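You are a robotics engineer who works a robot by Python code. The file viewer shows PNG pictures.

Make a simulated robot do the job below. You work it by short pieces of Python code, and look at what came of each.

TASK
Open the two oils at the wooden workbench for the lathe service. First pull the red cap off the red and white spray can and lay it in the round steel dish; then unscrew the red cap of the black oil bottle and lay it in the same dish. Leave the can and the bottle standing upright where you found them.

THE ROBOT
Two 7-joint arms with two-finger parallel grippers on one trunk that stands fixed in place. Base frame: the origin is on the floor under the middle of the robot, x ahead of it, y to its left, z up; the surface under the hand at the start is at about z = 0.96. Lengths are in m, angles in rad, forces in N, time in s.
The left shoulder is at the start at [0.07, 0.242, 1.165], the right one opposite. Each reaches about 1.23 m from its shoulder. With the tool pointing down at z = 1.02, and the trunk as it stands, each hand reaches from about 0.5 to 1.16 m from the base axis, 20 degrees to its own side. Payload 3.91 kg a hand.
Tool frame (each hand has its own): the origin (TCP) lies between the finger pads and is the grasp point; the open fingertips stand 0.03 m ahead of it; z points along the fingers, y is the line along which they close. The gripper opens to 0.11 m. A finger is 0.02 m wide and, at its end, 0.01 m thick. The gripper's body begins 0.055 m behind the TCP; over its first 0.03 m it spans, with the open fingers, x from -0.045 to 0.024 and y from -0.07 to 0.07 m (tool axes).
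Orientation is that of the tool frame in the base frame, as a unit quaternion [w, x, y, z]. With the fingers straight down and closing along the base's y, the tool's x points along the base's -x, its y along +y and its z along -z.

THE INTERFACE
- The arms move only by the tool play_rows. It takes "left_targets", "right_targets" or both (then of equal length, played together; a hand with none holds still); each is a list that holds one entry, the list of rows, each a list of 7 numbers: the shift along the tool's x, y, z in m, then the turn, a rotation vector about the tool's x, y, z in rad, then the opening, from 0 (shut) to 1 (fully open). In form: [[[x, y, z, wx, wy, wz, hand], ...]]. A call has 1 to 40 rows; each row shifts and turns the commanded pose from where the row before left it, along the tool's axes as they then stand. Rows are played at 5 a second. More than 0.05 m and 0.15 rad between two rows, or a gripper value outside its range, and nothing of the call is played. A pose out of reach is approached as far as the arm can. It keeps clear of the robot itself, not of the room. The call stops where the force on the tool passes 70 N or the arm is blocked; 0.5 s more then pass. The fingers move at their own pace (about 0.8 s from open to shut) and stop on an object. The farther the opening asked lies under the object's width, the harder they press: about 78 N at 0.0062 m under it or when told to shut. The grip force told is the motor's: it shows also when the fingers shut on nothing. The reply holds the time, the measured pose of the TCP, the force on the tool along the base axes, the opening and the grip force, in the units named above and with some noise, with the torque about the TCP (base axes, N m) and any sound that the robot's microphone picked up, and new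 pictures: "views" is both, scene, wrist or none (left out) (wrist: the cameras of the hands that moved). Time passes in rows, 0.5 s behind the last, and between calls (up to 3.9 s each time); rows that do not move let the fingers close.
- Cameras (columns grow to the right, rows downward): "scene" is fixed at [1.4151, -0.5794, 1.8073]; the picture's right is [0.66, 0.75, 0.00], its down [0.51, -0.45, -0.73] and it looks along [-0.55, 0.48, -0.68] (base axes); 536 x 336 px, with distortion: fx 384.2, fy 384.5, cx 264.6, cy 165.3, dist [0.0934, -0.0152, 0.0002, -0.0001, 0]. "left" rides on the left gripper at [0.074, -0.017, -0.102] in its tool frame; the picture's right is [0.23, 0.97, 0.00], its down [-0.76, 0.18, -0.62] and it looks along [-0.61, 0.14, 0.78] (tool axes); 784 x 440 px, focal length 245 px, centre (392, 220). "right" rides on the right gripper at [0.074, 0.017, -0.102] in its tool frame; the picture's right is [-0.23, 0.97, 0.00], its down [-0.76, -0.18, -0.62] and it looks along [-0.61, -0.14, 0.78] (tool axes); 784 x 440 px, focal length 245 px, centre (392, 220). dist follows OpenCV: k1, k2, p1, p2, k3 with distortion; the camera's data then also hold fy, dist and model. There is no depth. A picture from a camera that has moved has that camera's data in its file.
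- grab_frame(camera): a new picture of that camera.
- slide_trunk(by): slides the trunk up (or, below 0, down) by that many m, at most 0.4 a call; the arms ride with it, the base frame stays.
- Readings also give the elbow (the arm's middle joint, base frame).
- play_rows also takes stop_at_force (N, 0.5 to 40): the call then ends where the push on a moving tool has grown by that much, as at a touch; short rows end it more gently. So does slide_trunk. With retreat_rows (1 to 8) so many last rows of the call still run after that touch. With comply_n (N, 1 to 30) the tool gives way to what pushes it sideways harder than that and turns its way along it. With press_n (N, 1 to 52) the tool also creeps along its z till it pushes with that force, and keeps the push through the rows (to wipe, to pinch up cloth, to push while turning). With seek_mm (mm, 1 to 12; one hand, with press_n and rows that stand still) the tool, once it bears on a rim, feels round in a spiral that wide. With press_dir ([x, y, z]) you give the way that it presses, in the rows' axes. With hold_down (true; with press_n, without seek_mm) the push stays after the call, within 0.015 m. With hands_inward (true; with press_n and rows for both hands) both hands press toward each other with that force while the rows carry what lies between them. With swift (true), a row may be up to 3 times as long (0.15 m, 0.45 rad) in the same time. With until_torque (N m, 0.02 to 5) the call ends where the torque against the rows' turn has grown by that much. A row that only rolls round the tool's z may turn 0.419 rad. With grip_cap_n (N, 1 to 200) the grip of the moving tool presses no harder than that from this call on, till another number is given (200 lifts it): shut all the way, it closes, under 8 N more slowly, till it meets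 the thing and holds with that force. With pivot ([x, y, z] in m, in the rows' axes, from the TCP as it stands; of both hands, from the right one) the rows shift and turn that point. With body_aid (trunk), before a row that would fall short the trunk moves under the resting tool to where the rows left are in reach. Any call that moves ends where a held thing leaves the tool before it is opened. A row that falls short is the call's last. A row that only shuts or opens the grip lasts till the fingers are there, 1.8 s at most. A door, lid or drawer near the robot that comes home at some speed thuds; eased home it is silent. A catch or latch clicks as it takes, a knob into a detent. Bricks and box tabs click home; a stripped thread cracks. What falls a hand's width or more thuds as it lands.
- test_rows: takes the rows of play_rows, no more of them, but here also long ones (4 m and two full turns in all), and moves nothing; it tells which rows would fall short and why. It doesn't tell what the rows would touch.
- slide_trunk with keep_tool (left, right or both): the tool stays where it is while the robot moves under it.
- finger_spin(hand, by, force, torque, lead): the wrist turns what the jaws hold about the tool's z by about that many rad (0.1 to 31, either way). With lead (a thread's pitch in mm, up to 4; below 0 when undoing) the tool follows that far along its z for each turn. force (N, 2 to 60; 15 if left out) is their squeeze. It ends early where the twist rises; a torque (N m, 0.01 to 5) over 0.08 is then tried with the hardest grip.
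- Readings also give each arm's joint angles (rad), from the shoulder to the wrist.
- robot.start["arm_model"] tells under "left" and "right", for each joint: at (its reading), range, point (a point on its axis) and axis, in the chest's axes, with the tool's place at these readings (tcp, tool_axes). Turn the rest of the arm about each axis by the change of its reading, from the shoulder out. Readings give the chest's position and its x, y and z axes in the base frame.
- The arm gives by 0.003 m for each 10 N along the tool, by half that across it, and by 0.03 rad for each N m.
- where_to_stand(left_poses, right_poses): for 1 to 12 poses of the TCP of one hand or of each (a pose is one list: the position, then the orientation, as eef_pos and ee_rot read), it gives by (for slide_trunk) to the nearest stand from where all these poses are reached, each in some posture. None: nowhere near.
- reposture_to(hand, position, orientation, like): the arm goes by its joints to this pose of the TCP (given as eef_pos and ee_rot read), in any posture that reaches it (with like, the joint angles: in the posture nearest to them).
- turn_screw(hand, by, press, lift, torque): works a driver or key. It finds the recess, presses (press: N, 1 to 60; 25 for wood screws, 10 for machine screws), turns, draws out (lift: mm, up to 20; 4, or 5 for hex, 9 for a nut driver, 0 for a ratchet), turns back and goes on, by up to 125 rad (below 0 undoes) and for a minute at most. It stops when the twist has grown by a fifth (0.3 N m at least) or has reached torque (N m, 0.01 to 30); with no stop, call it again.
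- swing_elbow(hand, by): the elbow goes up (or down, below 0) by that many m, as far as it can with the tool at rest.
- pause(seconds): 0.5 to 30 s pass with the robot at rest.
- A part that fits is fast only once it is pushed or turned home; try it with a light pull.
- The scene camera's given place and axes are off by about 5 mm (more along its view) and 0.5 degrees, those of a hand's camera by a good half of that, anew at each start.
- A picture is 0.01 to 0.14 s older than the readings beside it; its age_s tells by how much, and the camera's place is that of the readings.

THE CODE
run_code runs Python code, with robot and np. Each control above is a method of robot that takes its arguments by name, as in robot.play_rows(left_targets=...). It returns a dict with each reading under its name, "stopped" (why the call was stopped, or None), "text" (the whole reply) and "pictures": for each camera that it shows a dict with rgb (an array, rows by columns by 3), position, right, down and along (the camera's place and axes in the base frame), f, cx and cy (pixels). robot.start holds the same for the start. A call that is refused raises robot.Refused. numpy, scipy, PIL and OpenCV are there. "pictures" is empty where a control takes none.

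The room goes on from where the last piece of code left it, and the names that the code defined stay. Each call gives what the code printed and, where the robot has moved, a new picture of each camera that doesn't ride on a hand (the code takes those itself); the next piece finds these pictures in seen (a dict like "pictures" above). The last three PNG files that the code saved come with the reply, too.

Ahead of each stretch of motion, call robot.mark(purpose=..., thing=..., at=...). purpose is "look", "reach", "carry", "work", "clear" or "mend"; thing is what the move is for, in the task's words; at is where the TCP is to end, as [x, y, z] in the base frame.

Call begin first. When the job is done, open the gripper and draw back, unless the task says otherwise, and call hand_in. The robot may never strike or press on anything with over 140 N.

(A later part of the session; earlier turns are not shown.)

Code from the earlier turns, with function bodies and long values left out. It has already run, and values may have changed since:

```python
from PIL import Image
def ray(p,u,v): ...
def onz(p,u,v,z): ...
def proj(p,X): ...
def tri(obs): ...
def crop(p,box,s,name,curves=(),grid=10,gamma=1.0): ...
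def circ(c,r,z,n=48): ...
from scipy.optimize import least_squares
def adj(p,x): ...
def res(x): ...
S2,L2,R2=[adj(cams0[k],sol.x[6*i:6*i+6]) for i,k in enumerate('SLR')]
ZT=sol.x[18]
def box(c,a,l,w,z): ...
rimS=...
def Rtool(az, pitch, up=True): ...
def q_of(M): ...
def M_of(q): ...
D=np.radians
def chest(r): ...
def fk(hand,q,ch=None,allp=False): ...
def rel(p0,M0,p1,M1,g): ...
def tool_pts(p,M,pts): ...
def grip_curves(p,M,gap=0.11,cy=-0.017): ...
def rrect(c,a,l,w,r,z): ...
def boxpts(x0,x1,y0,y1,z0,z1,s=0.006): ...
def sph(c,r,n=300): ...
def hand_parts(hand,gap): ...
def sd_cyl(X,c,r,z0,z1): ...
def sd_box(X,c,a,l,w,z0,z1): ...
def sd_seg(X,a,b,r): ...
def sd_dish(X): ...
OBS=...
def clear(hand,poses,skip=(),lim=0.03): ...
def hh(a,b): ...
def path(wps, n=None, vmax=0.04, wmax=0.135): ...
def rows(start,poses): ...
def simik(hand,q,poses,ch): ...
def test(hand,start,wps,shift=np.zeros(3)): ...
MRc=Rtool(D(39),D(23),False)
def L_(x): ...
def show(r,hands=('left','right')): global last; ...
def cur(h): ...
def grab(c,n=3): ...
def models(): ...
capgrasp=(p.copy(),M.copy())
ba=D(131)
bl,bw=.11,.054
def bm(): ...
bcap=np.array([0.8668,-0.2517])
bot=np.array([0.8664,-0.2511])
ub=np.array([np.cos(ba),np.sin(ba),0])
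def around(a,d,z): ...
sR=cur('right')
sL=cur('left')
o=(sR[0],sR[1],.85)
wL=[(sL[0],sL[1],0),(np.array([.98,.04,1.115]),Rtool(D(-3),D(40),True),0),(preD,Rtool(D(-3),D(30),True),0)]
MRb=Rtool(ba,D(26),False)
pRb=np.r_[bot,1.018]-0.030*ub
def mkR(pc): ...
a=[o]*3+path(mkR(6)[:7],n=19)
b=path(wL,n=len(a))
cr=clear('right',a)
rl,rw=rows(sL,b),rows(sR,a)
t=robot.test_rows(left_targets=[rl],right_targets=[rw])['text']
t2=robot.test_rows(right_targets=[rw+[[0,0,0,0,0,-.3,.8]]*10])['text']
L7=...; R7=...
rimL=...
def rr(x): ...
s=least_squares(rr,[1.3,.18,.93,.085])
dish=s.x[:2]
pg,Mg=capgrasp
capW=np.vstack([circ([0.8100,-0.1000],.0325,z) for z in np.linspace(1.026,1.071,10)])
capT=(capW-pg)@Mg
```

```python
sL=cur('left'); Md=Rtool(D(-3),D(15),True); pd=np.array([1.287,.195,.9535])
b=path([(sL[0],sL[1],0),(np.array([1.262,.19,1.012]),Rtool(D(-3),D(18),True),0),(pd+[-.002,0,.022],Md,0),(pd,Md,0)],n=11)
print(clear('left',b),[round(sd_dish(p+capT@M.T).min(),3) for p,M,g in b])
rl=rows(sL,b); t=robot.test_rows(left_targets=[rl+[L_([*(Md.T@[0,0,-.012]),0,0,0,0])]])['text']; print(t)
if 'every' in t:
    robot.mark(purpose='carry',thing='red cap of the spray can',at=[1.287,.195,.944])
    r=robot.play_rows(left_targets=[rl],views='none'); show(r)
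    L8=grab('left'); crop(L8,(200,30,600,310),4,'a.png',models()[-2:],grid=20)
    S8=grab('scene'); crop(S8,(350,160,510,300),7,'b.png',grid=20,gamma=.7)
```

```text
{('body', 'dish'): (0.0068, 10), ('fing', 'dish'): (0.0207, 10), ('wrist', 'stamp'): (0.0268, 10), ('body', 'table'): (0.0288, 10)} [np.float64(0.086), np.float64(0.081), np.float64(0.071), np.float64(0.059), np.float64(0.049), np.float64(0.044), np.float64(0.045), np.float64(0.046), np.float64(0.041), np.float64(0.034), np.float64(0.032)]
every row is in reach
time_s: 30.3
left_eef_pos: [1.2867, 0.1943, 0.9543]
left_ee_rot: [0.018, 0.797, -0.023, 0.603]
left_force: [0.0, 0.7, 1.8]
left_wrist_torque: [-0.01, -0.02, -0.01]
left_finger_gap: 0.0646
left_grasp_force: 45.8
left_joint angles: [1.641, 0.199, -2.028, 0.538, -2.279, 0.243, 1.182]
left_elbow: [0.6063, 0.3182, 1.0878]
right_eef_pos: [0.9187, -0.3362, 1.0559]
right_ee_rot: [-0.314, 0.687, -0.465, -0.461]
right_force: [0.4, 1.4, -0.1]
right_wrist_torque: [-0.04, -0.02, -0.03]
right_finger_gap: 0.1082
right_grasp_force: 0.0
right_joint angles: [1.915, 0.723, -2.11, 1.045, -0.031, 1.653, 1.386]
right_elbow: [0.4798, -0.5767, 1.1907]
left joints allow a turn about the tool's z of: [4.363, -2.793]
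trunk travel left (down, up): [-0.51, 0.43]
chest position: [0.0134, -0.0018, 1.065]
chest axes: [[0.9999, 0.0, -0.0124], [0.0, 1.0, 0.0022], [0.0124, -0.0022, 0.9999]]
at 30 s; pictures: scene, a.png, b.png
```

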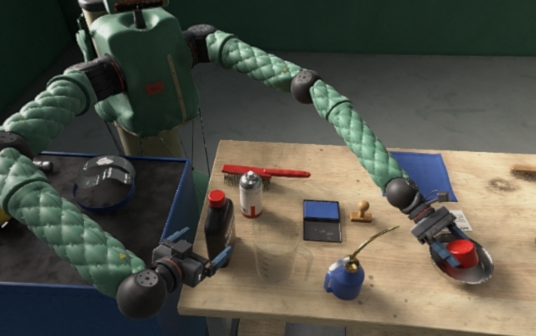

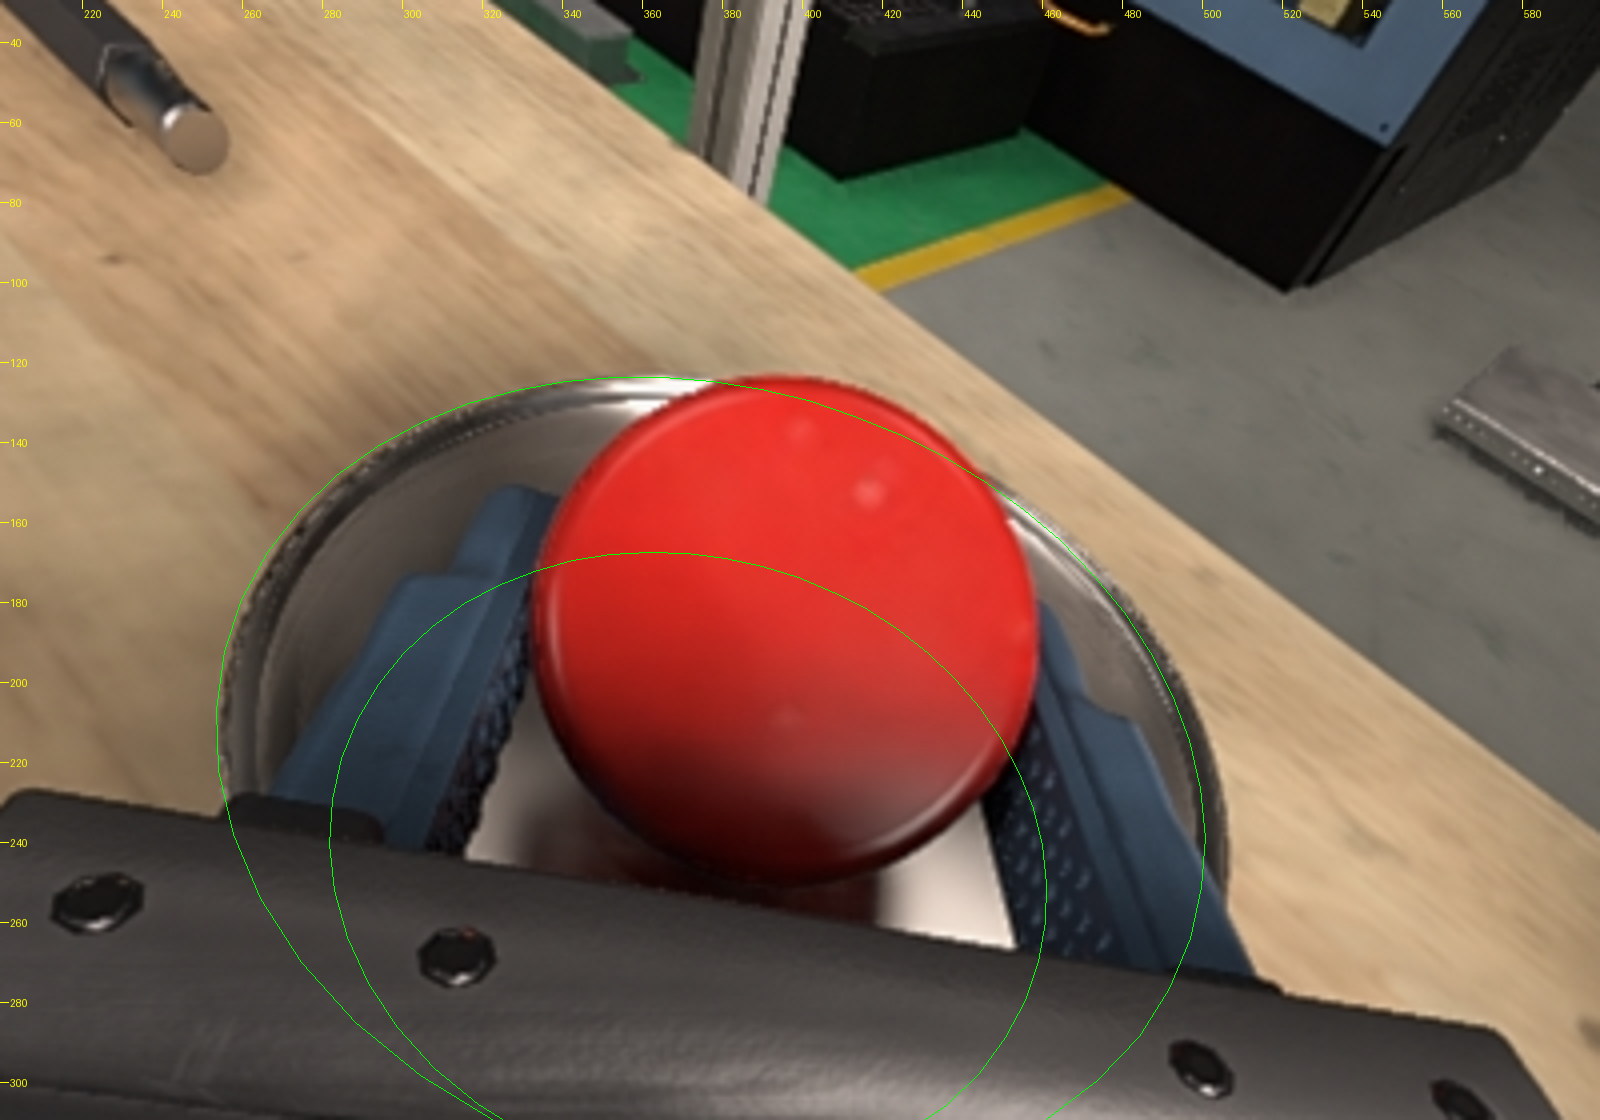

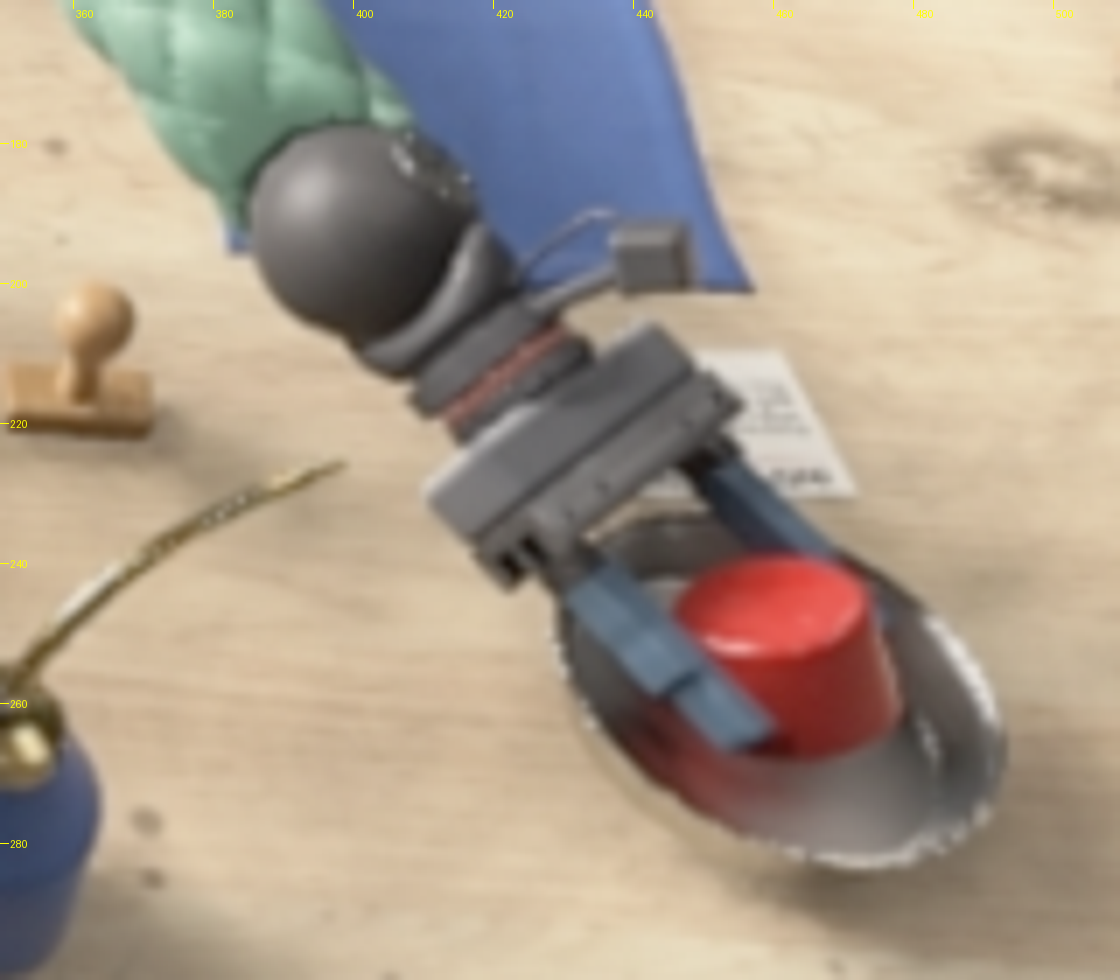

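```python
p,M,g=cur('left')
robot.mark(purpose='carry',thing='red cap of the spray can',at=[1.287,.195,.944])
r=robot.play_rows(left_targets=[[L_([*(M.T@[0,0,-d]),0,0,0,0]) for d in(.003,.002,.002,.0015,.0015)]],stop_at_force=3,views='none'); show(r)
robot.mark(purpose='clear',thing='red cap of the spray can',at=L_(cur('left')[0]))
r=robot.play_rows(left_targets=[[[0,0,0,0,0,0,.69]]],views='none'); show(r)
L9=grab('left'); crop(L9,(200,30,600,310),4,'a.png',models()[-2:],grid=20)
S9=grab('scene'); crop(S9,(350,160,510,300),7,'b.png',grid=20,gamma=.7)
```

```text
time_s: 31.2
left_eef_pos: [1.2864, 0.1942, 0.9577]
left_ee_rot: [0.019, 0.797, -0.023, 0.603]
left_force: [-0.1, -0.1, 0.5]
left_wrist_torque: [0.0, -0.02, -0.03]
left_finger_gap: 0.0646
left_grasp_force: 45.9
left_joint angles: [1.642, 0.199, -2.03, 0.539, -2.267, 0.246, 1.171]
left_elbow: [0.6041, 0.3171, 1.0866]
right_eef_pos: [0.9186, -0.3358, 1.0559]
right_ee_rot: [-0.314, 0.687, -0.465, -0.462]
right_force: [-0.2, -0.4, -0.2]
right_wrist_torque: [0.02, 0.0, 0.0]
right_finger_gap: 0.1082
right_grasp_force: 0.1
right_joint angles: [1.915, 0.724, -2.11, 1.047, -0.031, 1.653, 1.386]
right_elbow: [0.4798, -0.5767, 1.1907]
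left joints allow a turn about the tool's z of: [4.363, -2.793]
trunk travel left (down, up): [-0.51, 0.43]
chest position: [0.0138, -0.0017, 1.0648]
chest axes: [[0.9999, 0.0001, -0.0129], [-0.0001, 1.0, 0.0022], [0.0129, -0.0022, 0.9999]]
stopped in row 2 (left hand): the force on the tool changed by as much as was asked; the commanded pose now lies on the row's line, as far along as the tool got
time_s: 31.9
left_eef_pos: [1.2867, 0.1942, 0.9581]
left_ee_rot: [0.019, 0.797, -0.023, 0.603]
left_force: [-0.8, 1.0, 0.0]
left_mean force: [0.36, 0.01, -0.08]
left_wrist_torque: [0.0, 0.0, -0.03]
left_finger_gap: 0.0755
left_grasp_force: 0.1
left_joint angles: [1.642, 0.197, -2.032, 0.536, -2.253, 0.243, 1.159]
left_elbow: [0.607, 0.3153, 1.0828]
right_eef_pos: [0.9184, -0.336, 1.056]
right_ee_rot: [-0.315, 0.686, -0.465, -0.462]
right_force: [-0.1, -0.1, -0.1]
right_mean force: [-0.23, -0.45, -0.05]
right_wrist_torque: [0.01, -0.01, 0.0]
right_finger_gap: 0.1082
right_grasp_force: 0.1
right_joint angles: [1.915, 0.724, -2.11, 1.047, -0.031, 1.653, 1.386]
right_elbow: [0.4798, -0.5767, 1.1907]
left joints allow a turn about the tool's z of: [4.363, -2.793]
trunk travel left (down, up): [-0.51, 0.43]
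chest position: [0.0137, -0.0018, 1.0649]
chest axes: [[0.9999, 0.0, -0.0127], [0.0, 1.0, 0.0022], [0.0127, -0.0022, 0.9999]]
at 32 s; pictures: scene, a.png, b.png
```

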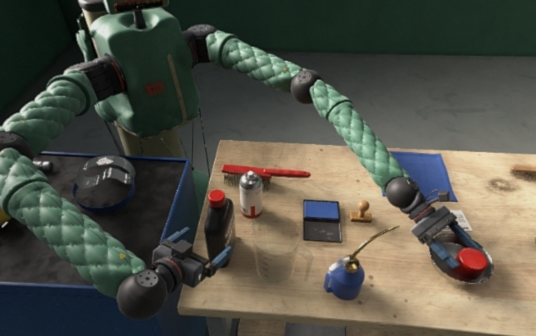

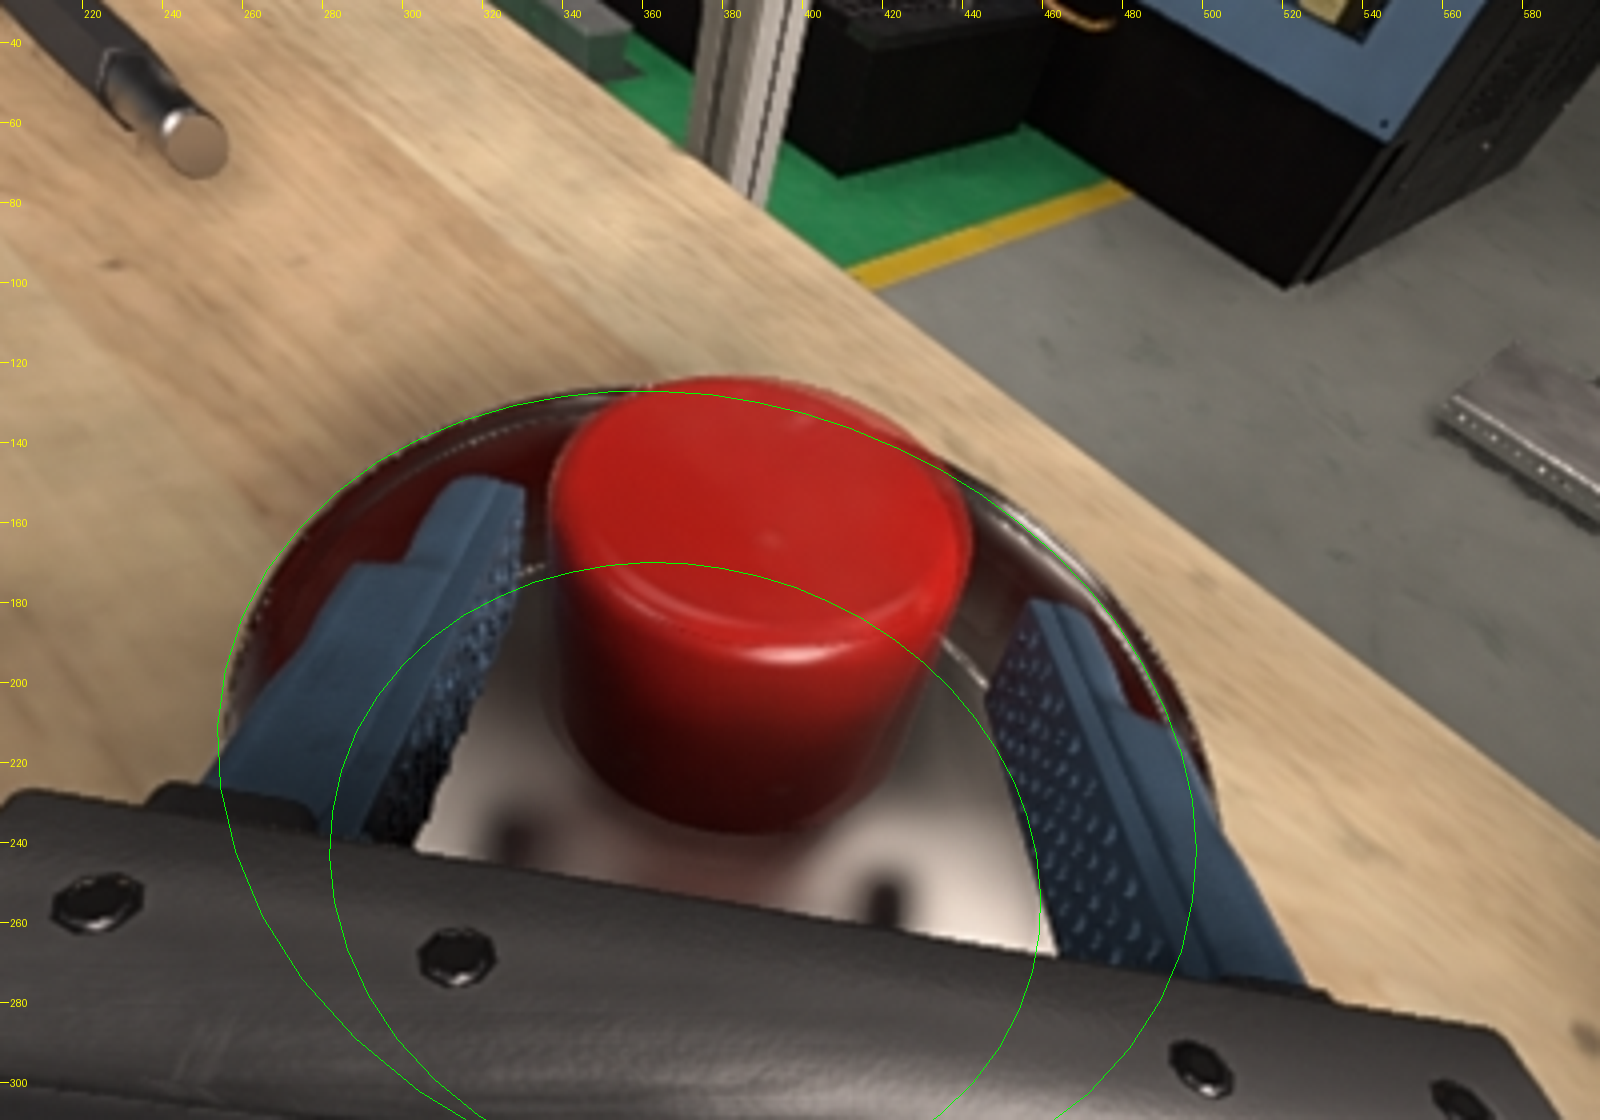

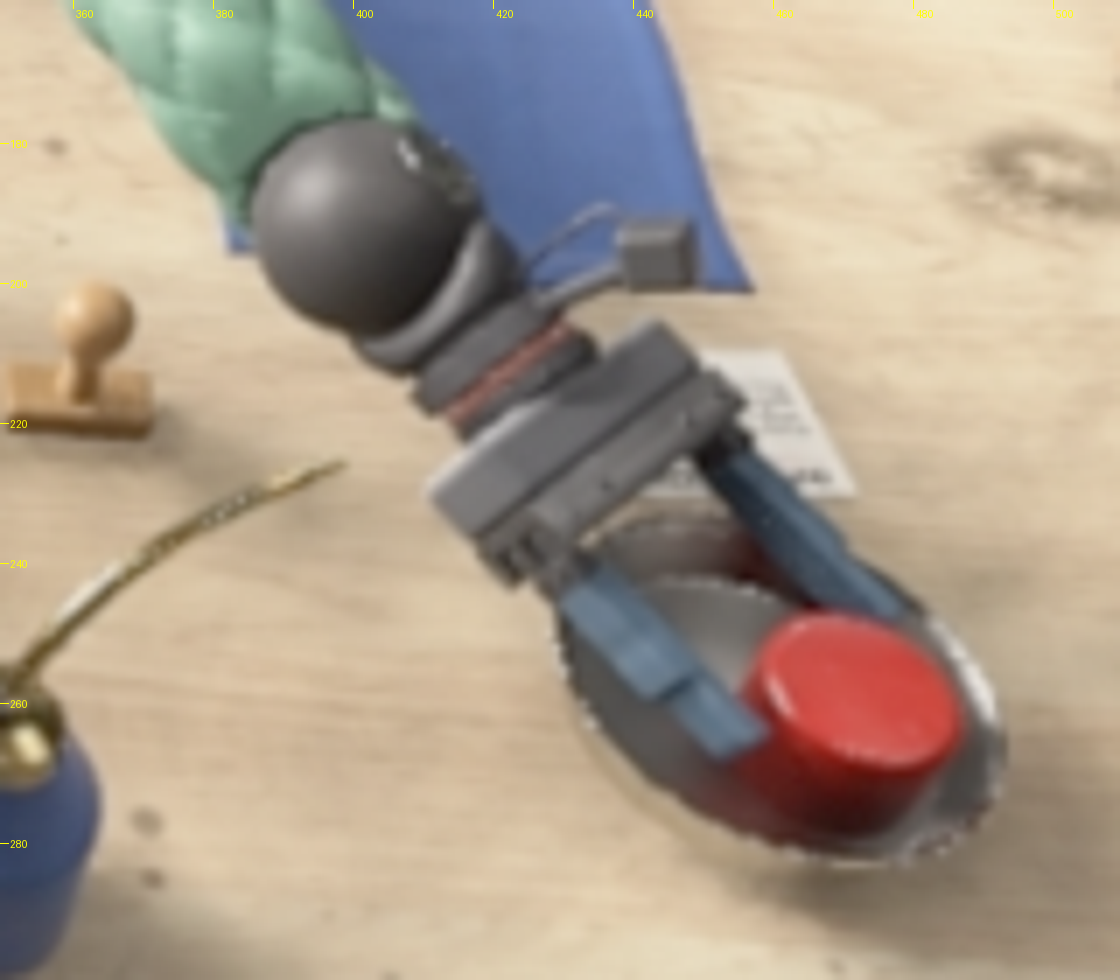

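```python
print('cap top',tri([(L9,390,156.5),(S9,471.7,257.5)]))
for z in(.897,.902,.907): print(onz(L9,388,237.8,z))
rimL9=[(200+x/4-.5,30+y/4-.5) for x,y in [(221,740),(240,620),(300,520),(400,445),(520,398),(620,386),(950,462),(1060,530),(1150,625),(1205,730),(1217,810)]]
def rr(x):
    return [np.linalg.norm(onz(c,u,v,x[2])[:2]-x[:2])-x[3] for c,pts in((S2,rimS),(L7,rimL),(L9,rimL9)) for u,v in pts]
s=least_squares(rr,[1.3,.18,.93,.085]); print('dish rim',s.x,np.abs(s.fun).max())
A=np.hstack([S2['rgb'][220:300,410:510],S9['rgb'][220:300,410:510]]); Image.fromarray(A).resize((1600,640),Image.BICUBIC).save('a.png')
sL=cur('left'); sR=cur('right')
pLb=np.r_[bcap,1.1325]
for az in(-30,-60,-90):
    MLb=Rtool(D(az),D(90),True)
    wL=[sL,(sL[0]+[-.03,0,.055],Rtool(D(-3),D(20),True),.69),(np.array([1.06,.03,1.17]),Rtool(D(az*.4),D(55),True),.65),(np.array([.90,-.20,1.205]),Rtool(D(az*.9),D(86),True),.6),(pLb+[0,0,.045],MLb,.58)]
    b=path(wL); print(az,len(b),clear('left',b,lim=.05),test('left',sL,b+[(pLb,MLb,.58)]))
    print(simik('left',last['left_joint angles'],b+[(pLb,MLb,.58)],chest(last))[-1])
a=path([sR,(around(130,.06,1.033),Rtool(D(125),D(26),False),.92),(pRb,MRb,.75)],n=9)
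print(clear('right',a),test('right',sR,a))
print([round(hh((pLb,Rtool(D(z),D(90),True),.45),(pRb,MRb,.5)),3) for z in range(-180,180,30)])
```

```text
cap top (array([1.33  , 0.1933, 0.9517]), [0.0003, 0.0003])
[1.3044 0.1828 0.897 ]
[1.3014 0.1838 0.902 ]
[1.2983 0.1849 0.907 ]
dish rim [1.3076 0.1891 0.9357 0.0759] 0.003263314760156538
-30 21 {('fing', 'dish'): (0.0274, 0), ('body', 'table'): (0.0466, 0), ('body', 'dish'): (0.0179, 0), ('wrist', 'stamp'): (0.0338, 0), ('fing', 'bottle'): (0.0271, 20)} every row is in reach
(array([ 2.0165, -0.1011, -1.8019,  0.9379, -1.0579,  1.6202,  0.4769]), array([0.5613, 0.1515, 1.2858]), 2.453090442802727e-05)
-60 21 {('fing', 'dish'): (0.0274, 0), ('body', 'table'): (0.0466, 0), ('body', 'dish'): (0.0179, 0), ('wrist', 'stamp'): (0.0338, 0), ('fing', 'bottle'): (0.0272, 20)} every row is in reach
(array([ 2.0101, -0.0996, -1.789 ,  0.9379, -1.0711,  1.6264, -0.0433]), array([0.5626, 0.1522, 1.2832]), 2.4528179824766497e-05)
-90 21 {('fing', 'dish'): (0.0275, 0), ('body', 'table'): (0.0467, 0), ('body', 'dish'): (0.018, 0), ('wrist', 'stamp'): (0.0338, 0), ('fing', 'bottle'): (0.0271, 20)} every row is in reach
(array([ 1.9974, -0.097 , -1.7636,  0.9378, -1.0968,  1.6387, -0.5605]), array([0.5651, 0.1534, 1.2779]), 2.458703005154073e-05)
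{('fing', 'bottle'): (0.0142, 8), ('fing', 'jug'): (0.0252, 5), ('body', 'bottle'): (0.0164, 8), ('body', 'jug'): (0.0294, 8)} every row is in reach
[np.float64(0.033), np.float64(0.031), np.float64(0.03), np.float64(0.035), np.float64(0.048), np.float64(0.044), np.float64(0.033), np.float64(0.031), np.float64(0.03), np.float64(0.035), np.float64(0.048), np.float64(0.044)]
at 32 s; pictures: scene, a.png
```

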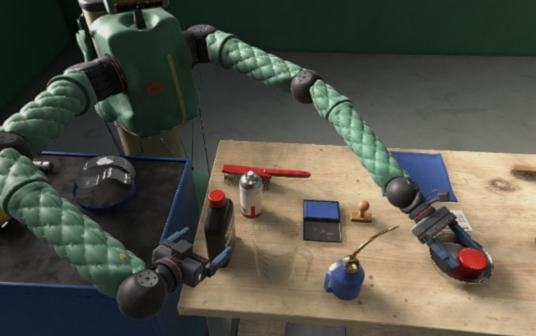

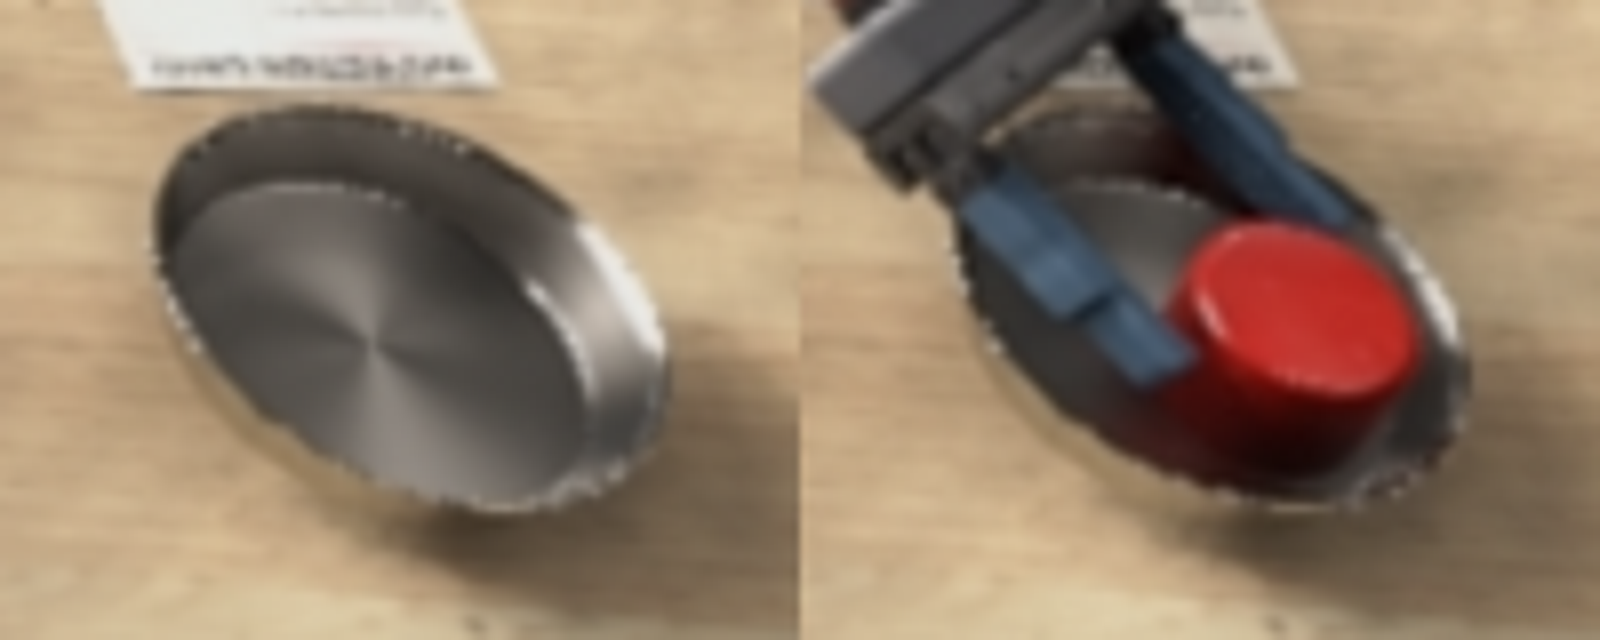

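```python
tip,e=tri([(S2,398.5,225.5),(R7,190,230)]); print('spout tip',tip,e)
OBS['oiler']=lambda X:np.minimum(sd_cyl(X,np.array([1.16,-.078]),.055,ZT,1.03),sd_seg(X,[1.16,-.078,1.04],tip,.025))
dish=np.array([1.3078,.190]);DZ=.937;DR=.076
OBS['spraycap']=lambda X:sd_cyl(X,np.array([1.33,.1933]),.0325,ZT,.952)
az=-45; MLb=Rtool(D(az),D(90),True)
wL=[sL,(sL[0]+[-.03,0,.055],Rtool(D(-3),D(20),True),.69),(np.array([1.06,.03,1.17]),Rtool(D(az*.4),D(55),True),.65),(np.array([.90,-.20,1.205]),Rtool(D(az*.9),D(86),True),.6),(pLb+[0,0,.045],MLb,.58)]
b=path(wL,n=22); a2=[sR]*(22-12)+path([sR,(around(130,.06,1.033),Rtool(D(125),D(26),False),.92),(pRb,MRb,.75)],n=12)
cl=clear('left',b); print(cl,min(hh(x,y) for x,y in zip(b,a2)))
rl,rw=rows(sL,b),rows(sR,a2)
t=robot.test_rows(left_targets=[rl],right_targets=[rw])['text']; print(t)
if 'every' in t and not any(k[1]=='oiler' for k in cl):
    robot.mark(purpose='reach',thing='black oil bottle and its red cap',at=L_(pLb))
    r=robot.play_rows(left_targets=[rl],right_targets=[rw],views='none'); show(r); print(b[-1][0],pRb)
    L10=grab('left'); crop(L10,(150,0,650,300),3,'a.png',bm(),grid=20,gamma=.7)
    R10=grab('right'); crop(R10,(150,0,650,300),3,'b.png',bm()+[(rrect(bot,ba,bl,bw,.014,1.0),'cyan')],grid=20,gamma=.6)
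```

```text
spout tip [1.1908 0.0341 1.0813] [0.0024, 0.0024]
{('fing', 'dish'): (0.024, 0), ('fing', 'spraycap'): (0.0097, 0), ('body', 'dish'): (0.0156, 0), ('fing', 'oiler'): (0.0289, 6), ('fing', 'bottle'): (0.0272, 21)} 0.08057314310329937
every row is in reach
at 32 s; pictures: scene
```

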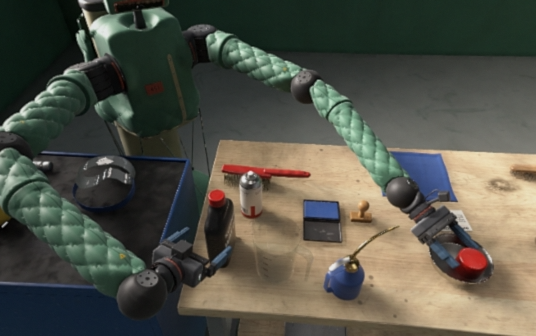

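```python
wL[2]=(np.array([1.05,.05,1.175]),wL[2][1],.65)
b=path(wL,n=22); cl=clear('left',b); print(cl)
rl=rows(sL,b)
t=robot.test_rows(left_targets=[rl],right_targets=[rw])['text']; print(t)
if 'every' in t and not any(k[1]=='oiler' for k in cl):
    robot.mark(purpose='reach',thing='black oil bottle and its red cap',at=L_(pLb))
    r=robot.play_rows(left_targets=[rl],right_targets=[rw],views='none'); show(r); print(b[-1][0],pRb)
    L10=grab('left'); crop(L10,(150,0,650,300),3,'a.png',bm(),grid=20,gamma=.7)
    R10=grab('right'); crop(R10,(150,0,650,300),3,'b.png',bm()+[(rrect(bot,ba,bl,bw,.014,1.0),'cyan')],grid=20,gamma=.6)
```

```text
{('fing', 'dish'): (0.0242, 0), ('fing', 'spraycap'): (0.0097, 0), ('body', 'dish'): (0.0157, 0), ('fing', 'bottle'): (0.0272, 21)}
every row is in reach
time_s: 36.9
left_eef_pos: [0.8638, -0.2572, 1.1703]
left_ee_rot: [-0.004, 0.925, -0.38, 0.006]
left_force: [0.1, -0.1, 1.0]
left_wrist_torque: [0.01, -0.02, 0.02]
left_finger_gap: 0.0632
left_grasp_force: 0.1
left_joint angles: [2.044, -0.113, -1.768, 0.899, -1.072, 1.662, 0.213]
left_elbow: [0.5482, 0.1447, 1.3027]
right_eef_pos: [0.8863, -0.2747, 1.0181]
right_ee_rot: [-0.22, 0.772, -0.355, -0.479]
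right_force: [0.8, 0.3, 0.4]
right_wrist_torque: [0.01, 0.0, 0.0]
right_finger_gap: 0.082
right_grasp_force: 0.0
right_joint angles: [1.881, 0.634, -2.098, 1.084, -0.154, 1.803, 1.243]
right_elbow: [0.5107, -0.5376, 1.1826]
left joints allow a turn about the tool's z of: [3.142, -2.967]
right joints allow a turn about the tool's z of: [1.92, -4.538]
trunk travel left (down, up): [-0.51, 0.43]
chest position: [0.0118, -0.0047, 1.0634]
chest axes: [[0.9999, -0.0001, -0.0118], [0.0001, 1.0, 0.004], [0.0118, -0.004, 0.9999]]
[ 0.8668 -0.2517  1.1775] [ 0.8861 -0.2737  1.018 ]
at 37 s; pictures: scene, a.png, b.png
```

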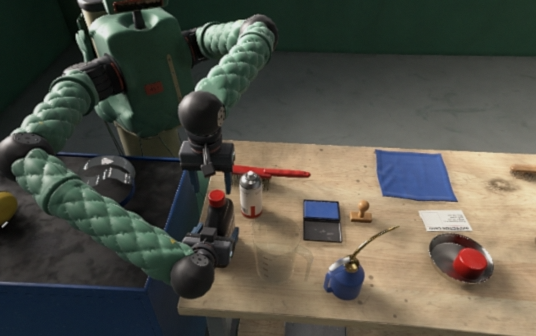

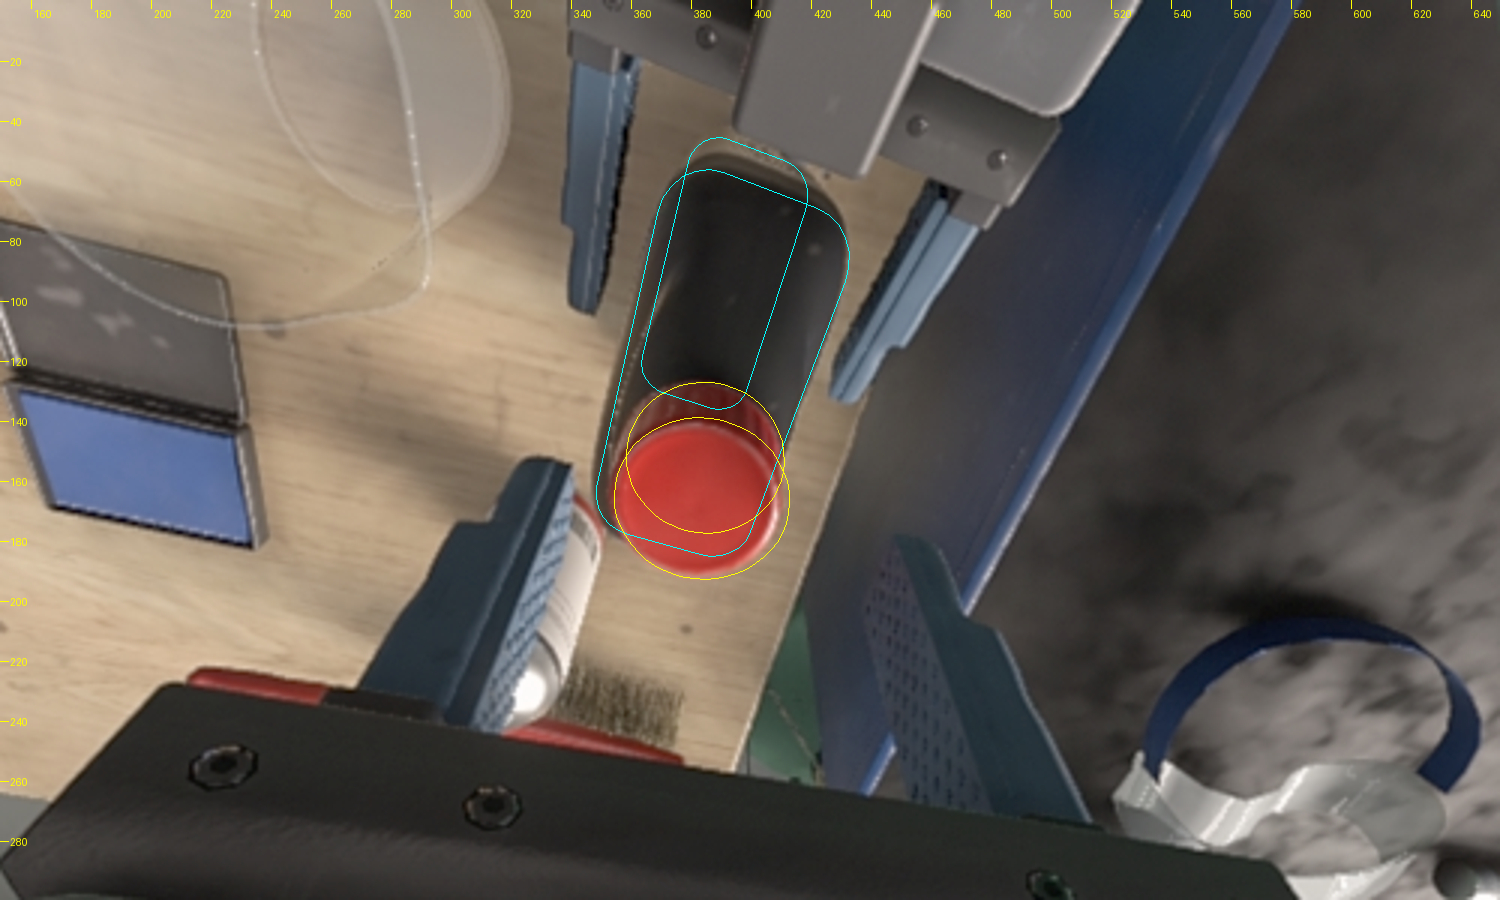

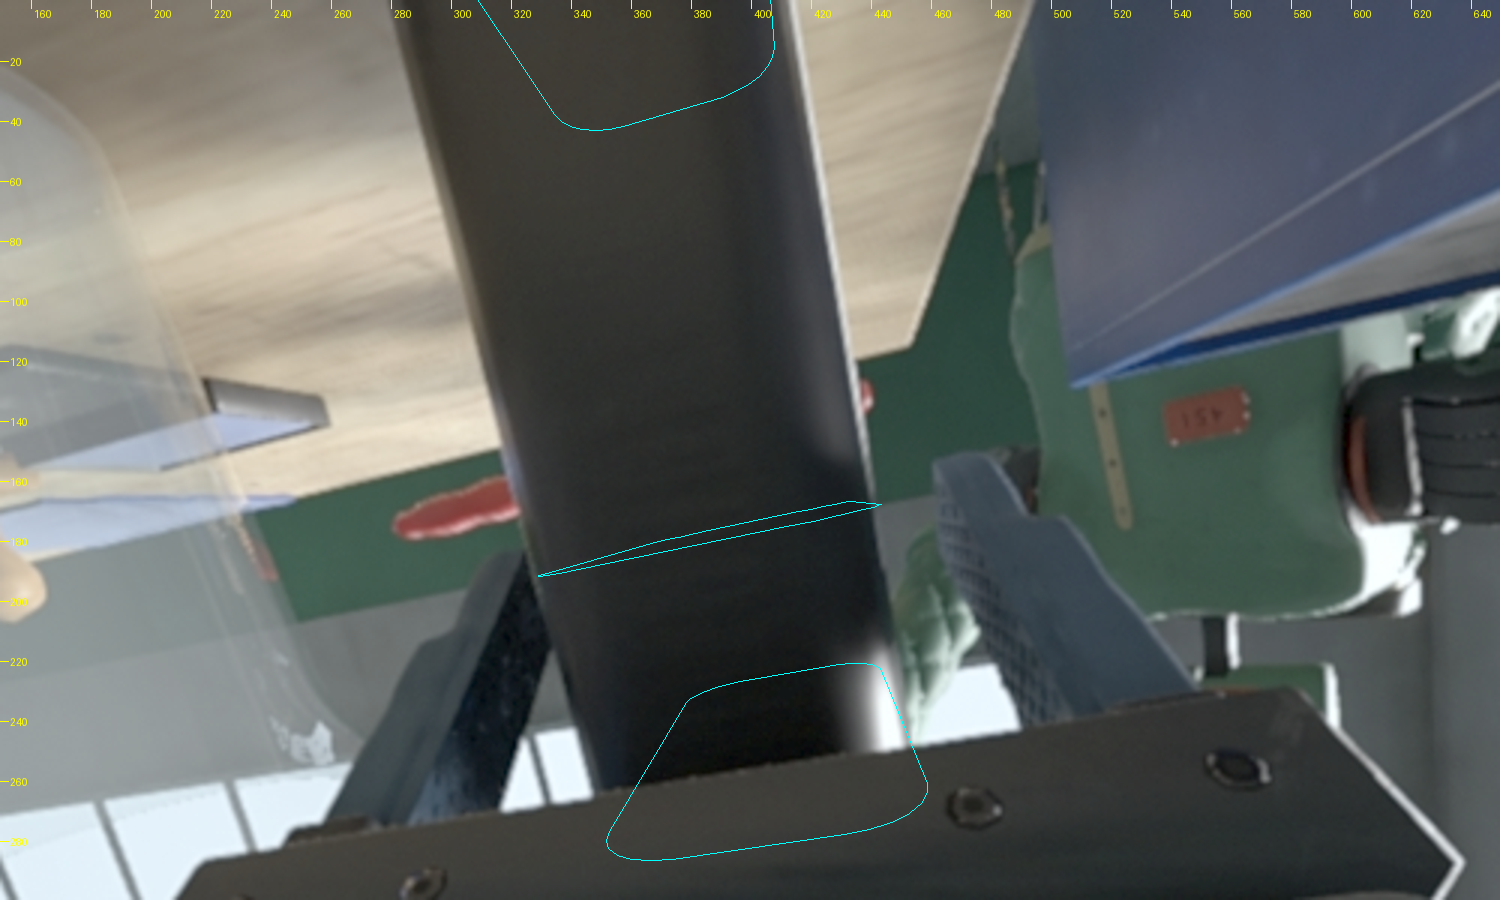

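```python
c=onz(L10,382,165.7,1.1227); print(c)
bcap=(c[:2]+bcap)/2
pLb=np.r_[bcap,1.1335]
sL=cur('left'); sR=cur('right')
b=path([sL,(pLb+[0,0,.022],MLb,.54),(pLb,MLb,.5)],n=7)
n_=np.array([np.sin(ba),-np.cos(ba),0])
rw=[L_([*(sR[1].T@(n_*.0012)),0,0,0,0])]+[[0]*7]*6
robot.mark(purpose='reach',thing='red cap of the black oil bottle',at=L_(pLb))
r=robot.play_rows(left_targets=[rows(sL,b)],right_targets=[rw],views='none',grip_cap_n=50); show(r); print(pLb)
L11=grab('left'); crop(L11,(250,60,550,300),5,'a.png',bm()[2:],grid=20,gamma=.7)
S11=grab('scene'); crop(S11,(150,120,290,290),6,'b.png',grid=20,gamma=.6)
```

```text
[ 0.8688 -0.2518  1.1227]
time_s: 38.8
left_eef_pos: [0.8684, -0.2488, 1.1329]
left_ee_rot: [0.002, 0.924, -0.383, 0.001]
left_force: [0.1, 0.6, 0.3]
left_wrist_torque: [-0.02, 0.0, 0.02]
left_finger_gap: 0.0566
left_grasp_force: 0.0
left_joint angles: [2.007, -0.091, -1.775, 0.939, -1.086, 1.627, 0.216]
left_elbow: [0.5563, 0.1551, 1.2842]
right_eef_pos: [0.8868, -0.2714, 1.0174]
right_ee_rot: [-0.222, 0.771, -0.353, -0.481]
right_force: [-0.4, 1.6, 0.3]
right_wrist_torque: [-0.08, -0.06, -0.03]
right_finger_gap: 0.057
right_grasp_force: 47.2
right_joint angles: [1.878, 0.63, -2.094, 1.08, -0.15, 1.806, 1.243]
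right_elbow: [0.5106, -0.5353, 1.1865]
left joints allow a turn about the tool's z of: [3.142, -2.967]
right joints allow a turn about the tool's z of: [1.92, -4.538]
trunk travel left (down, up): [-0.51, 0.43]
chest position: [0.0117, -0.0044, 1.0633]
chest axes: [[0.9999, 0.0, -0.0118], [0.0, 1.0, 0.0037], [0.0118, -0.0037, 0.9999]]
[ 0.8678 -0.2518  1.1335]
at 39 s; pictures: scene, a.png, b.png
```

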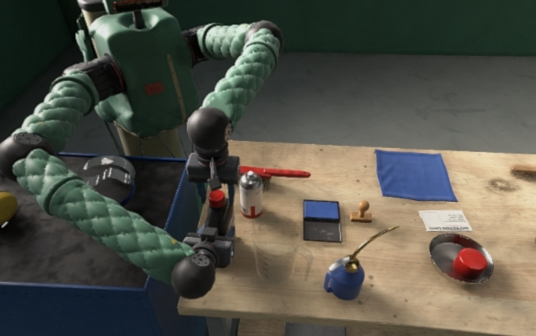

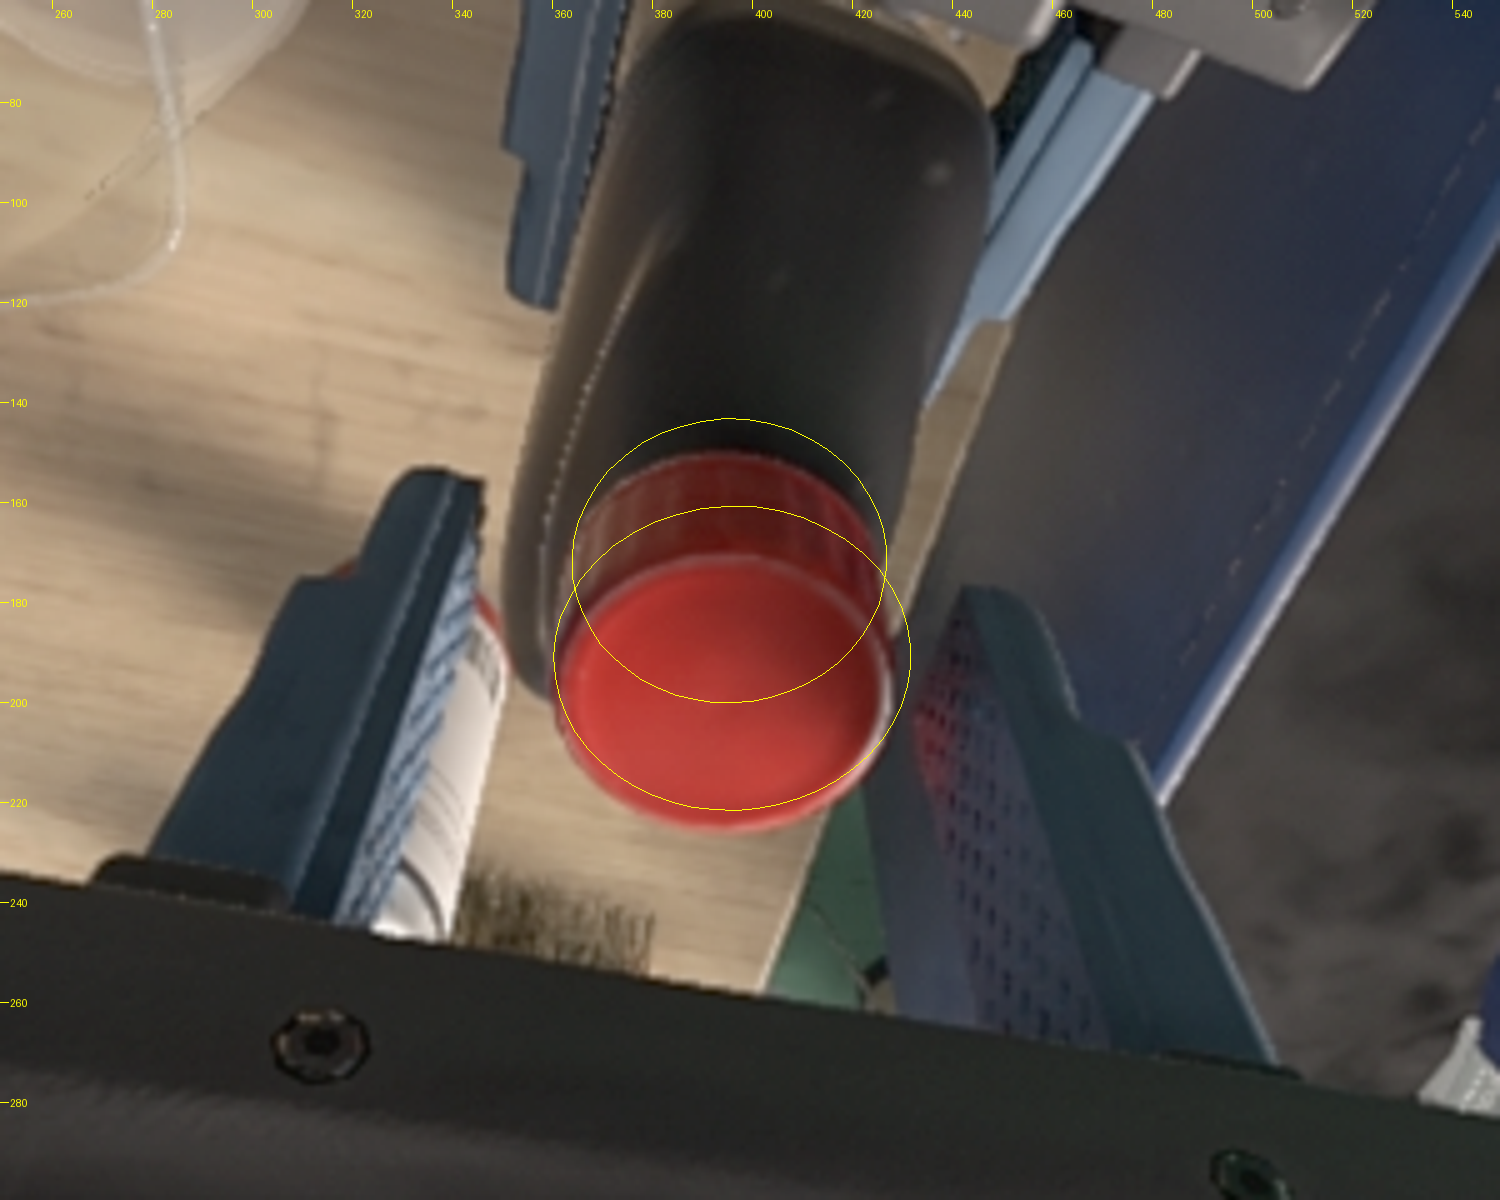

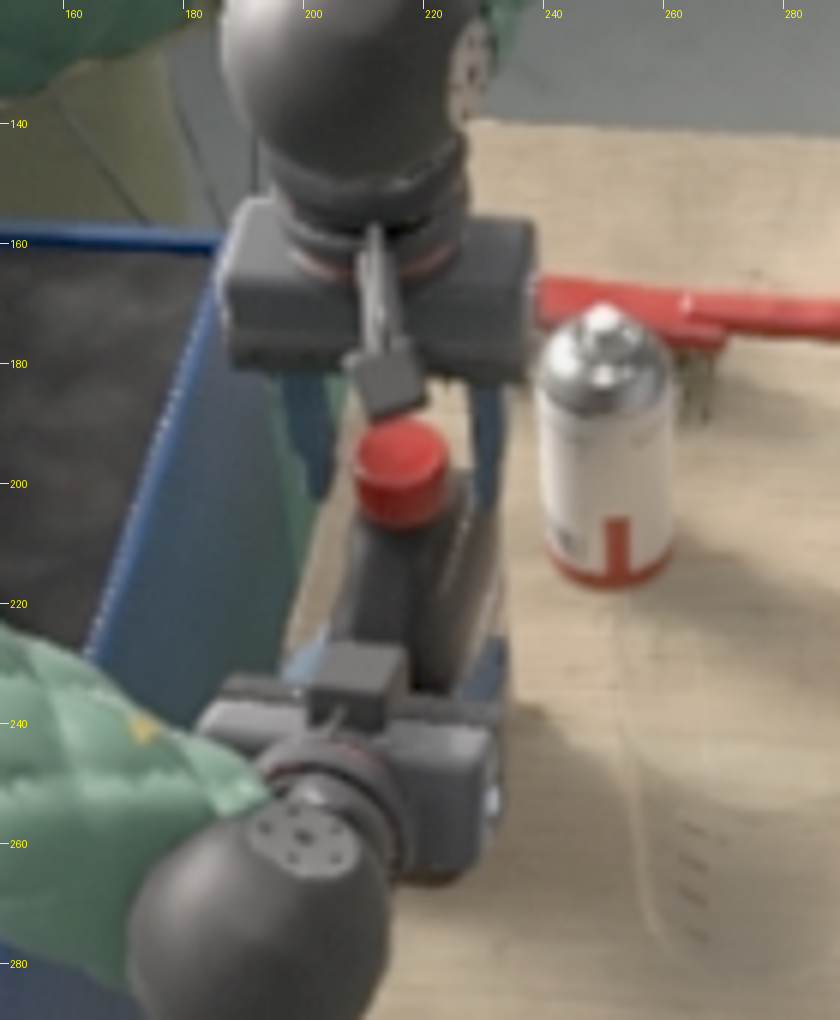

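```python
p,M,g=cur('left')
for z in(1.120,1.1227,1.125):
    c=onz(L11,394,197.3,z); print(c,M.T@(c-p), 'dia',np.linalg.norm(onz(L11,360.3,198,z)-onz(L11,428.3,198,z)))
print(tri([(L11,394,197.3),(S11,216.3,194.8)]))
print(proj(L11,tool_pts(p,M,[[.01,-.0283,.03],[.01,.0283,.03],[-.01,.0283,.03],[0,0,.01]])))
print(M.T@(L11['position']-p))
for i in range(3):
    r=robot.grab_frame(camera='left'); print(r.get('left_eef_pos'),r['pictures']['left']['position'])
```

```text
[ 0.8654 -0.249   1.12  ] [-0.002   0.0023  0.0129] dia 0.03840346464037791
[ 0.8669 -0.2499  1.1227] [-0.0003  0.0019  0.0102] dia 0.03750939300953738
[ 0.8682 -0.2507  1.125 ] [0.0012 0.0015 0.0079] dia 0.0367477764351176
(array([ 0.8634, -0.2488,  1.1173]), [0.0008, 0.0008])
[[346.5271 153.3236]
 [440.4028 173.5014]
 [429.7864 200.3376]
 [390.8555 196.3886]]
[ 0.072  -0.0161 -0.1029]
None [ 0.9325 -0.2885  1.2354]
None [ 0.9325 -0.2885  1.2354]
None [ 0.9325 -0.2885  1.2354]
at 39 s; pictures: none, as the robot has not moved
```

```python
robot.mark(purpose='work',thing='red cap of the black oil bottle',at=L_(p+[0,0,.008]))
r=robot.finger_spin(hand='left',by=-16,force=40,torque=2.0,lead=-3); show(r)
L12=grab('left'); crop(L12,(250,60,550,300),5,'a.png',grid=20,gamma=.7)
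S12=grab('scene'); crop(S12,(150,120,290,290),6,'b.png',grid=20,gamma=.6)
```

```text
time_s: 53.1
left_eef_pos: [0.8659, -0.2495, 1.1409]
left_ee_rot: [-0.001, 0.608, 0.794, 0.002]
left_force: [-0.1, 0.1, 0.7]
left_wrist_torque: [0.04, 0.01, 0.0]
left_finger_gap: 0.0382
left_grasp_force: 37.8
left_joint angles: [2.093, -0.117, -1.937, 0.935, -0.918, 1.564, 2.789]
left_elbow: [0.5409, 0.1472, 1.3196]
right_eef_pos: [0.8867, -0.2719, 1.0174]
right_ee_rot: [-0.221, 0.771, -0.351, -0.483]
right_force: [0.1, -1.5, 1.1]
right_wrist_torque: [-0.01, -0.04, 0.0]
right_finger_gap: 0.057
right_grasp_force: 46.4
right_joint angles: [1.878, 0.632, -2.093, 1.08, -0.15, 1.806, 1.243]
right_elbow: [0.5106, -0.5353, 1.1865]
trunk travel left (down, up): [-0.51, 0.43]
chest position: [0.0118, -0.005, 1.0633]
chest axes: [[0.9999, 0.0, -0.0118], [0.0, 1.0, 0.0042], [0.0118, -0.0042, 0.9999]]
fingers rolled: -5.76
strokes: 3
stopped: it has come off its thread and is still held
at 53 s; pictures: scene, a.png, b.png
```

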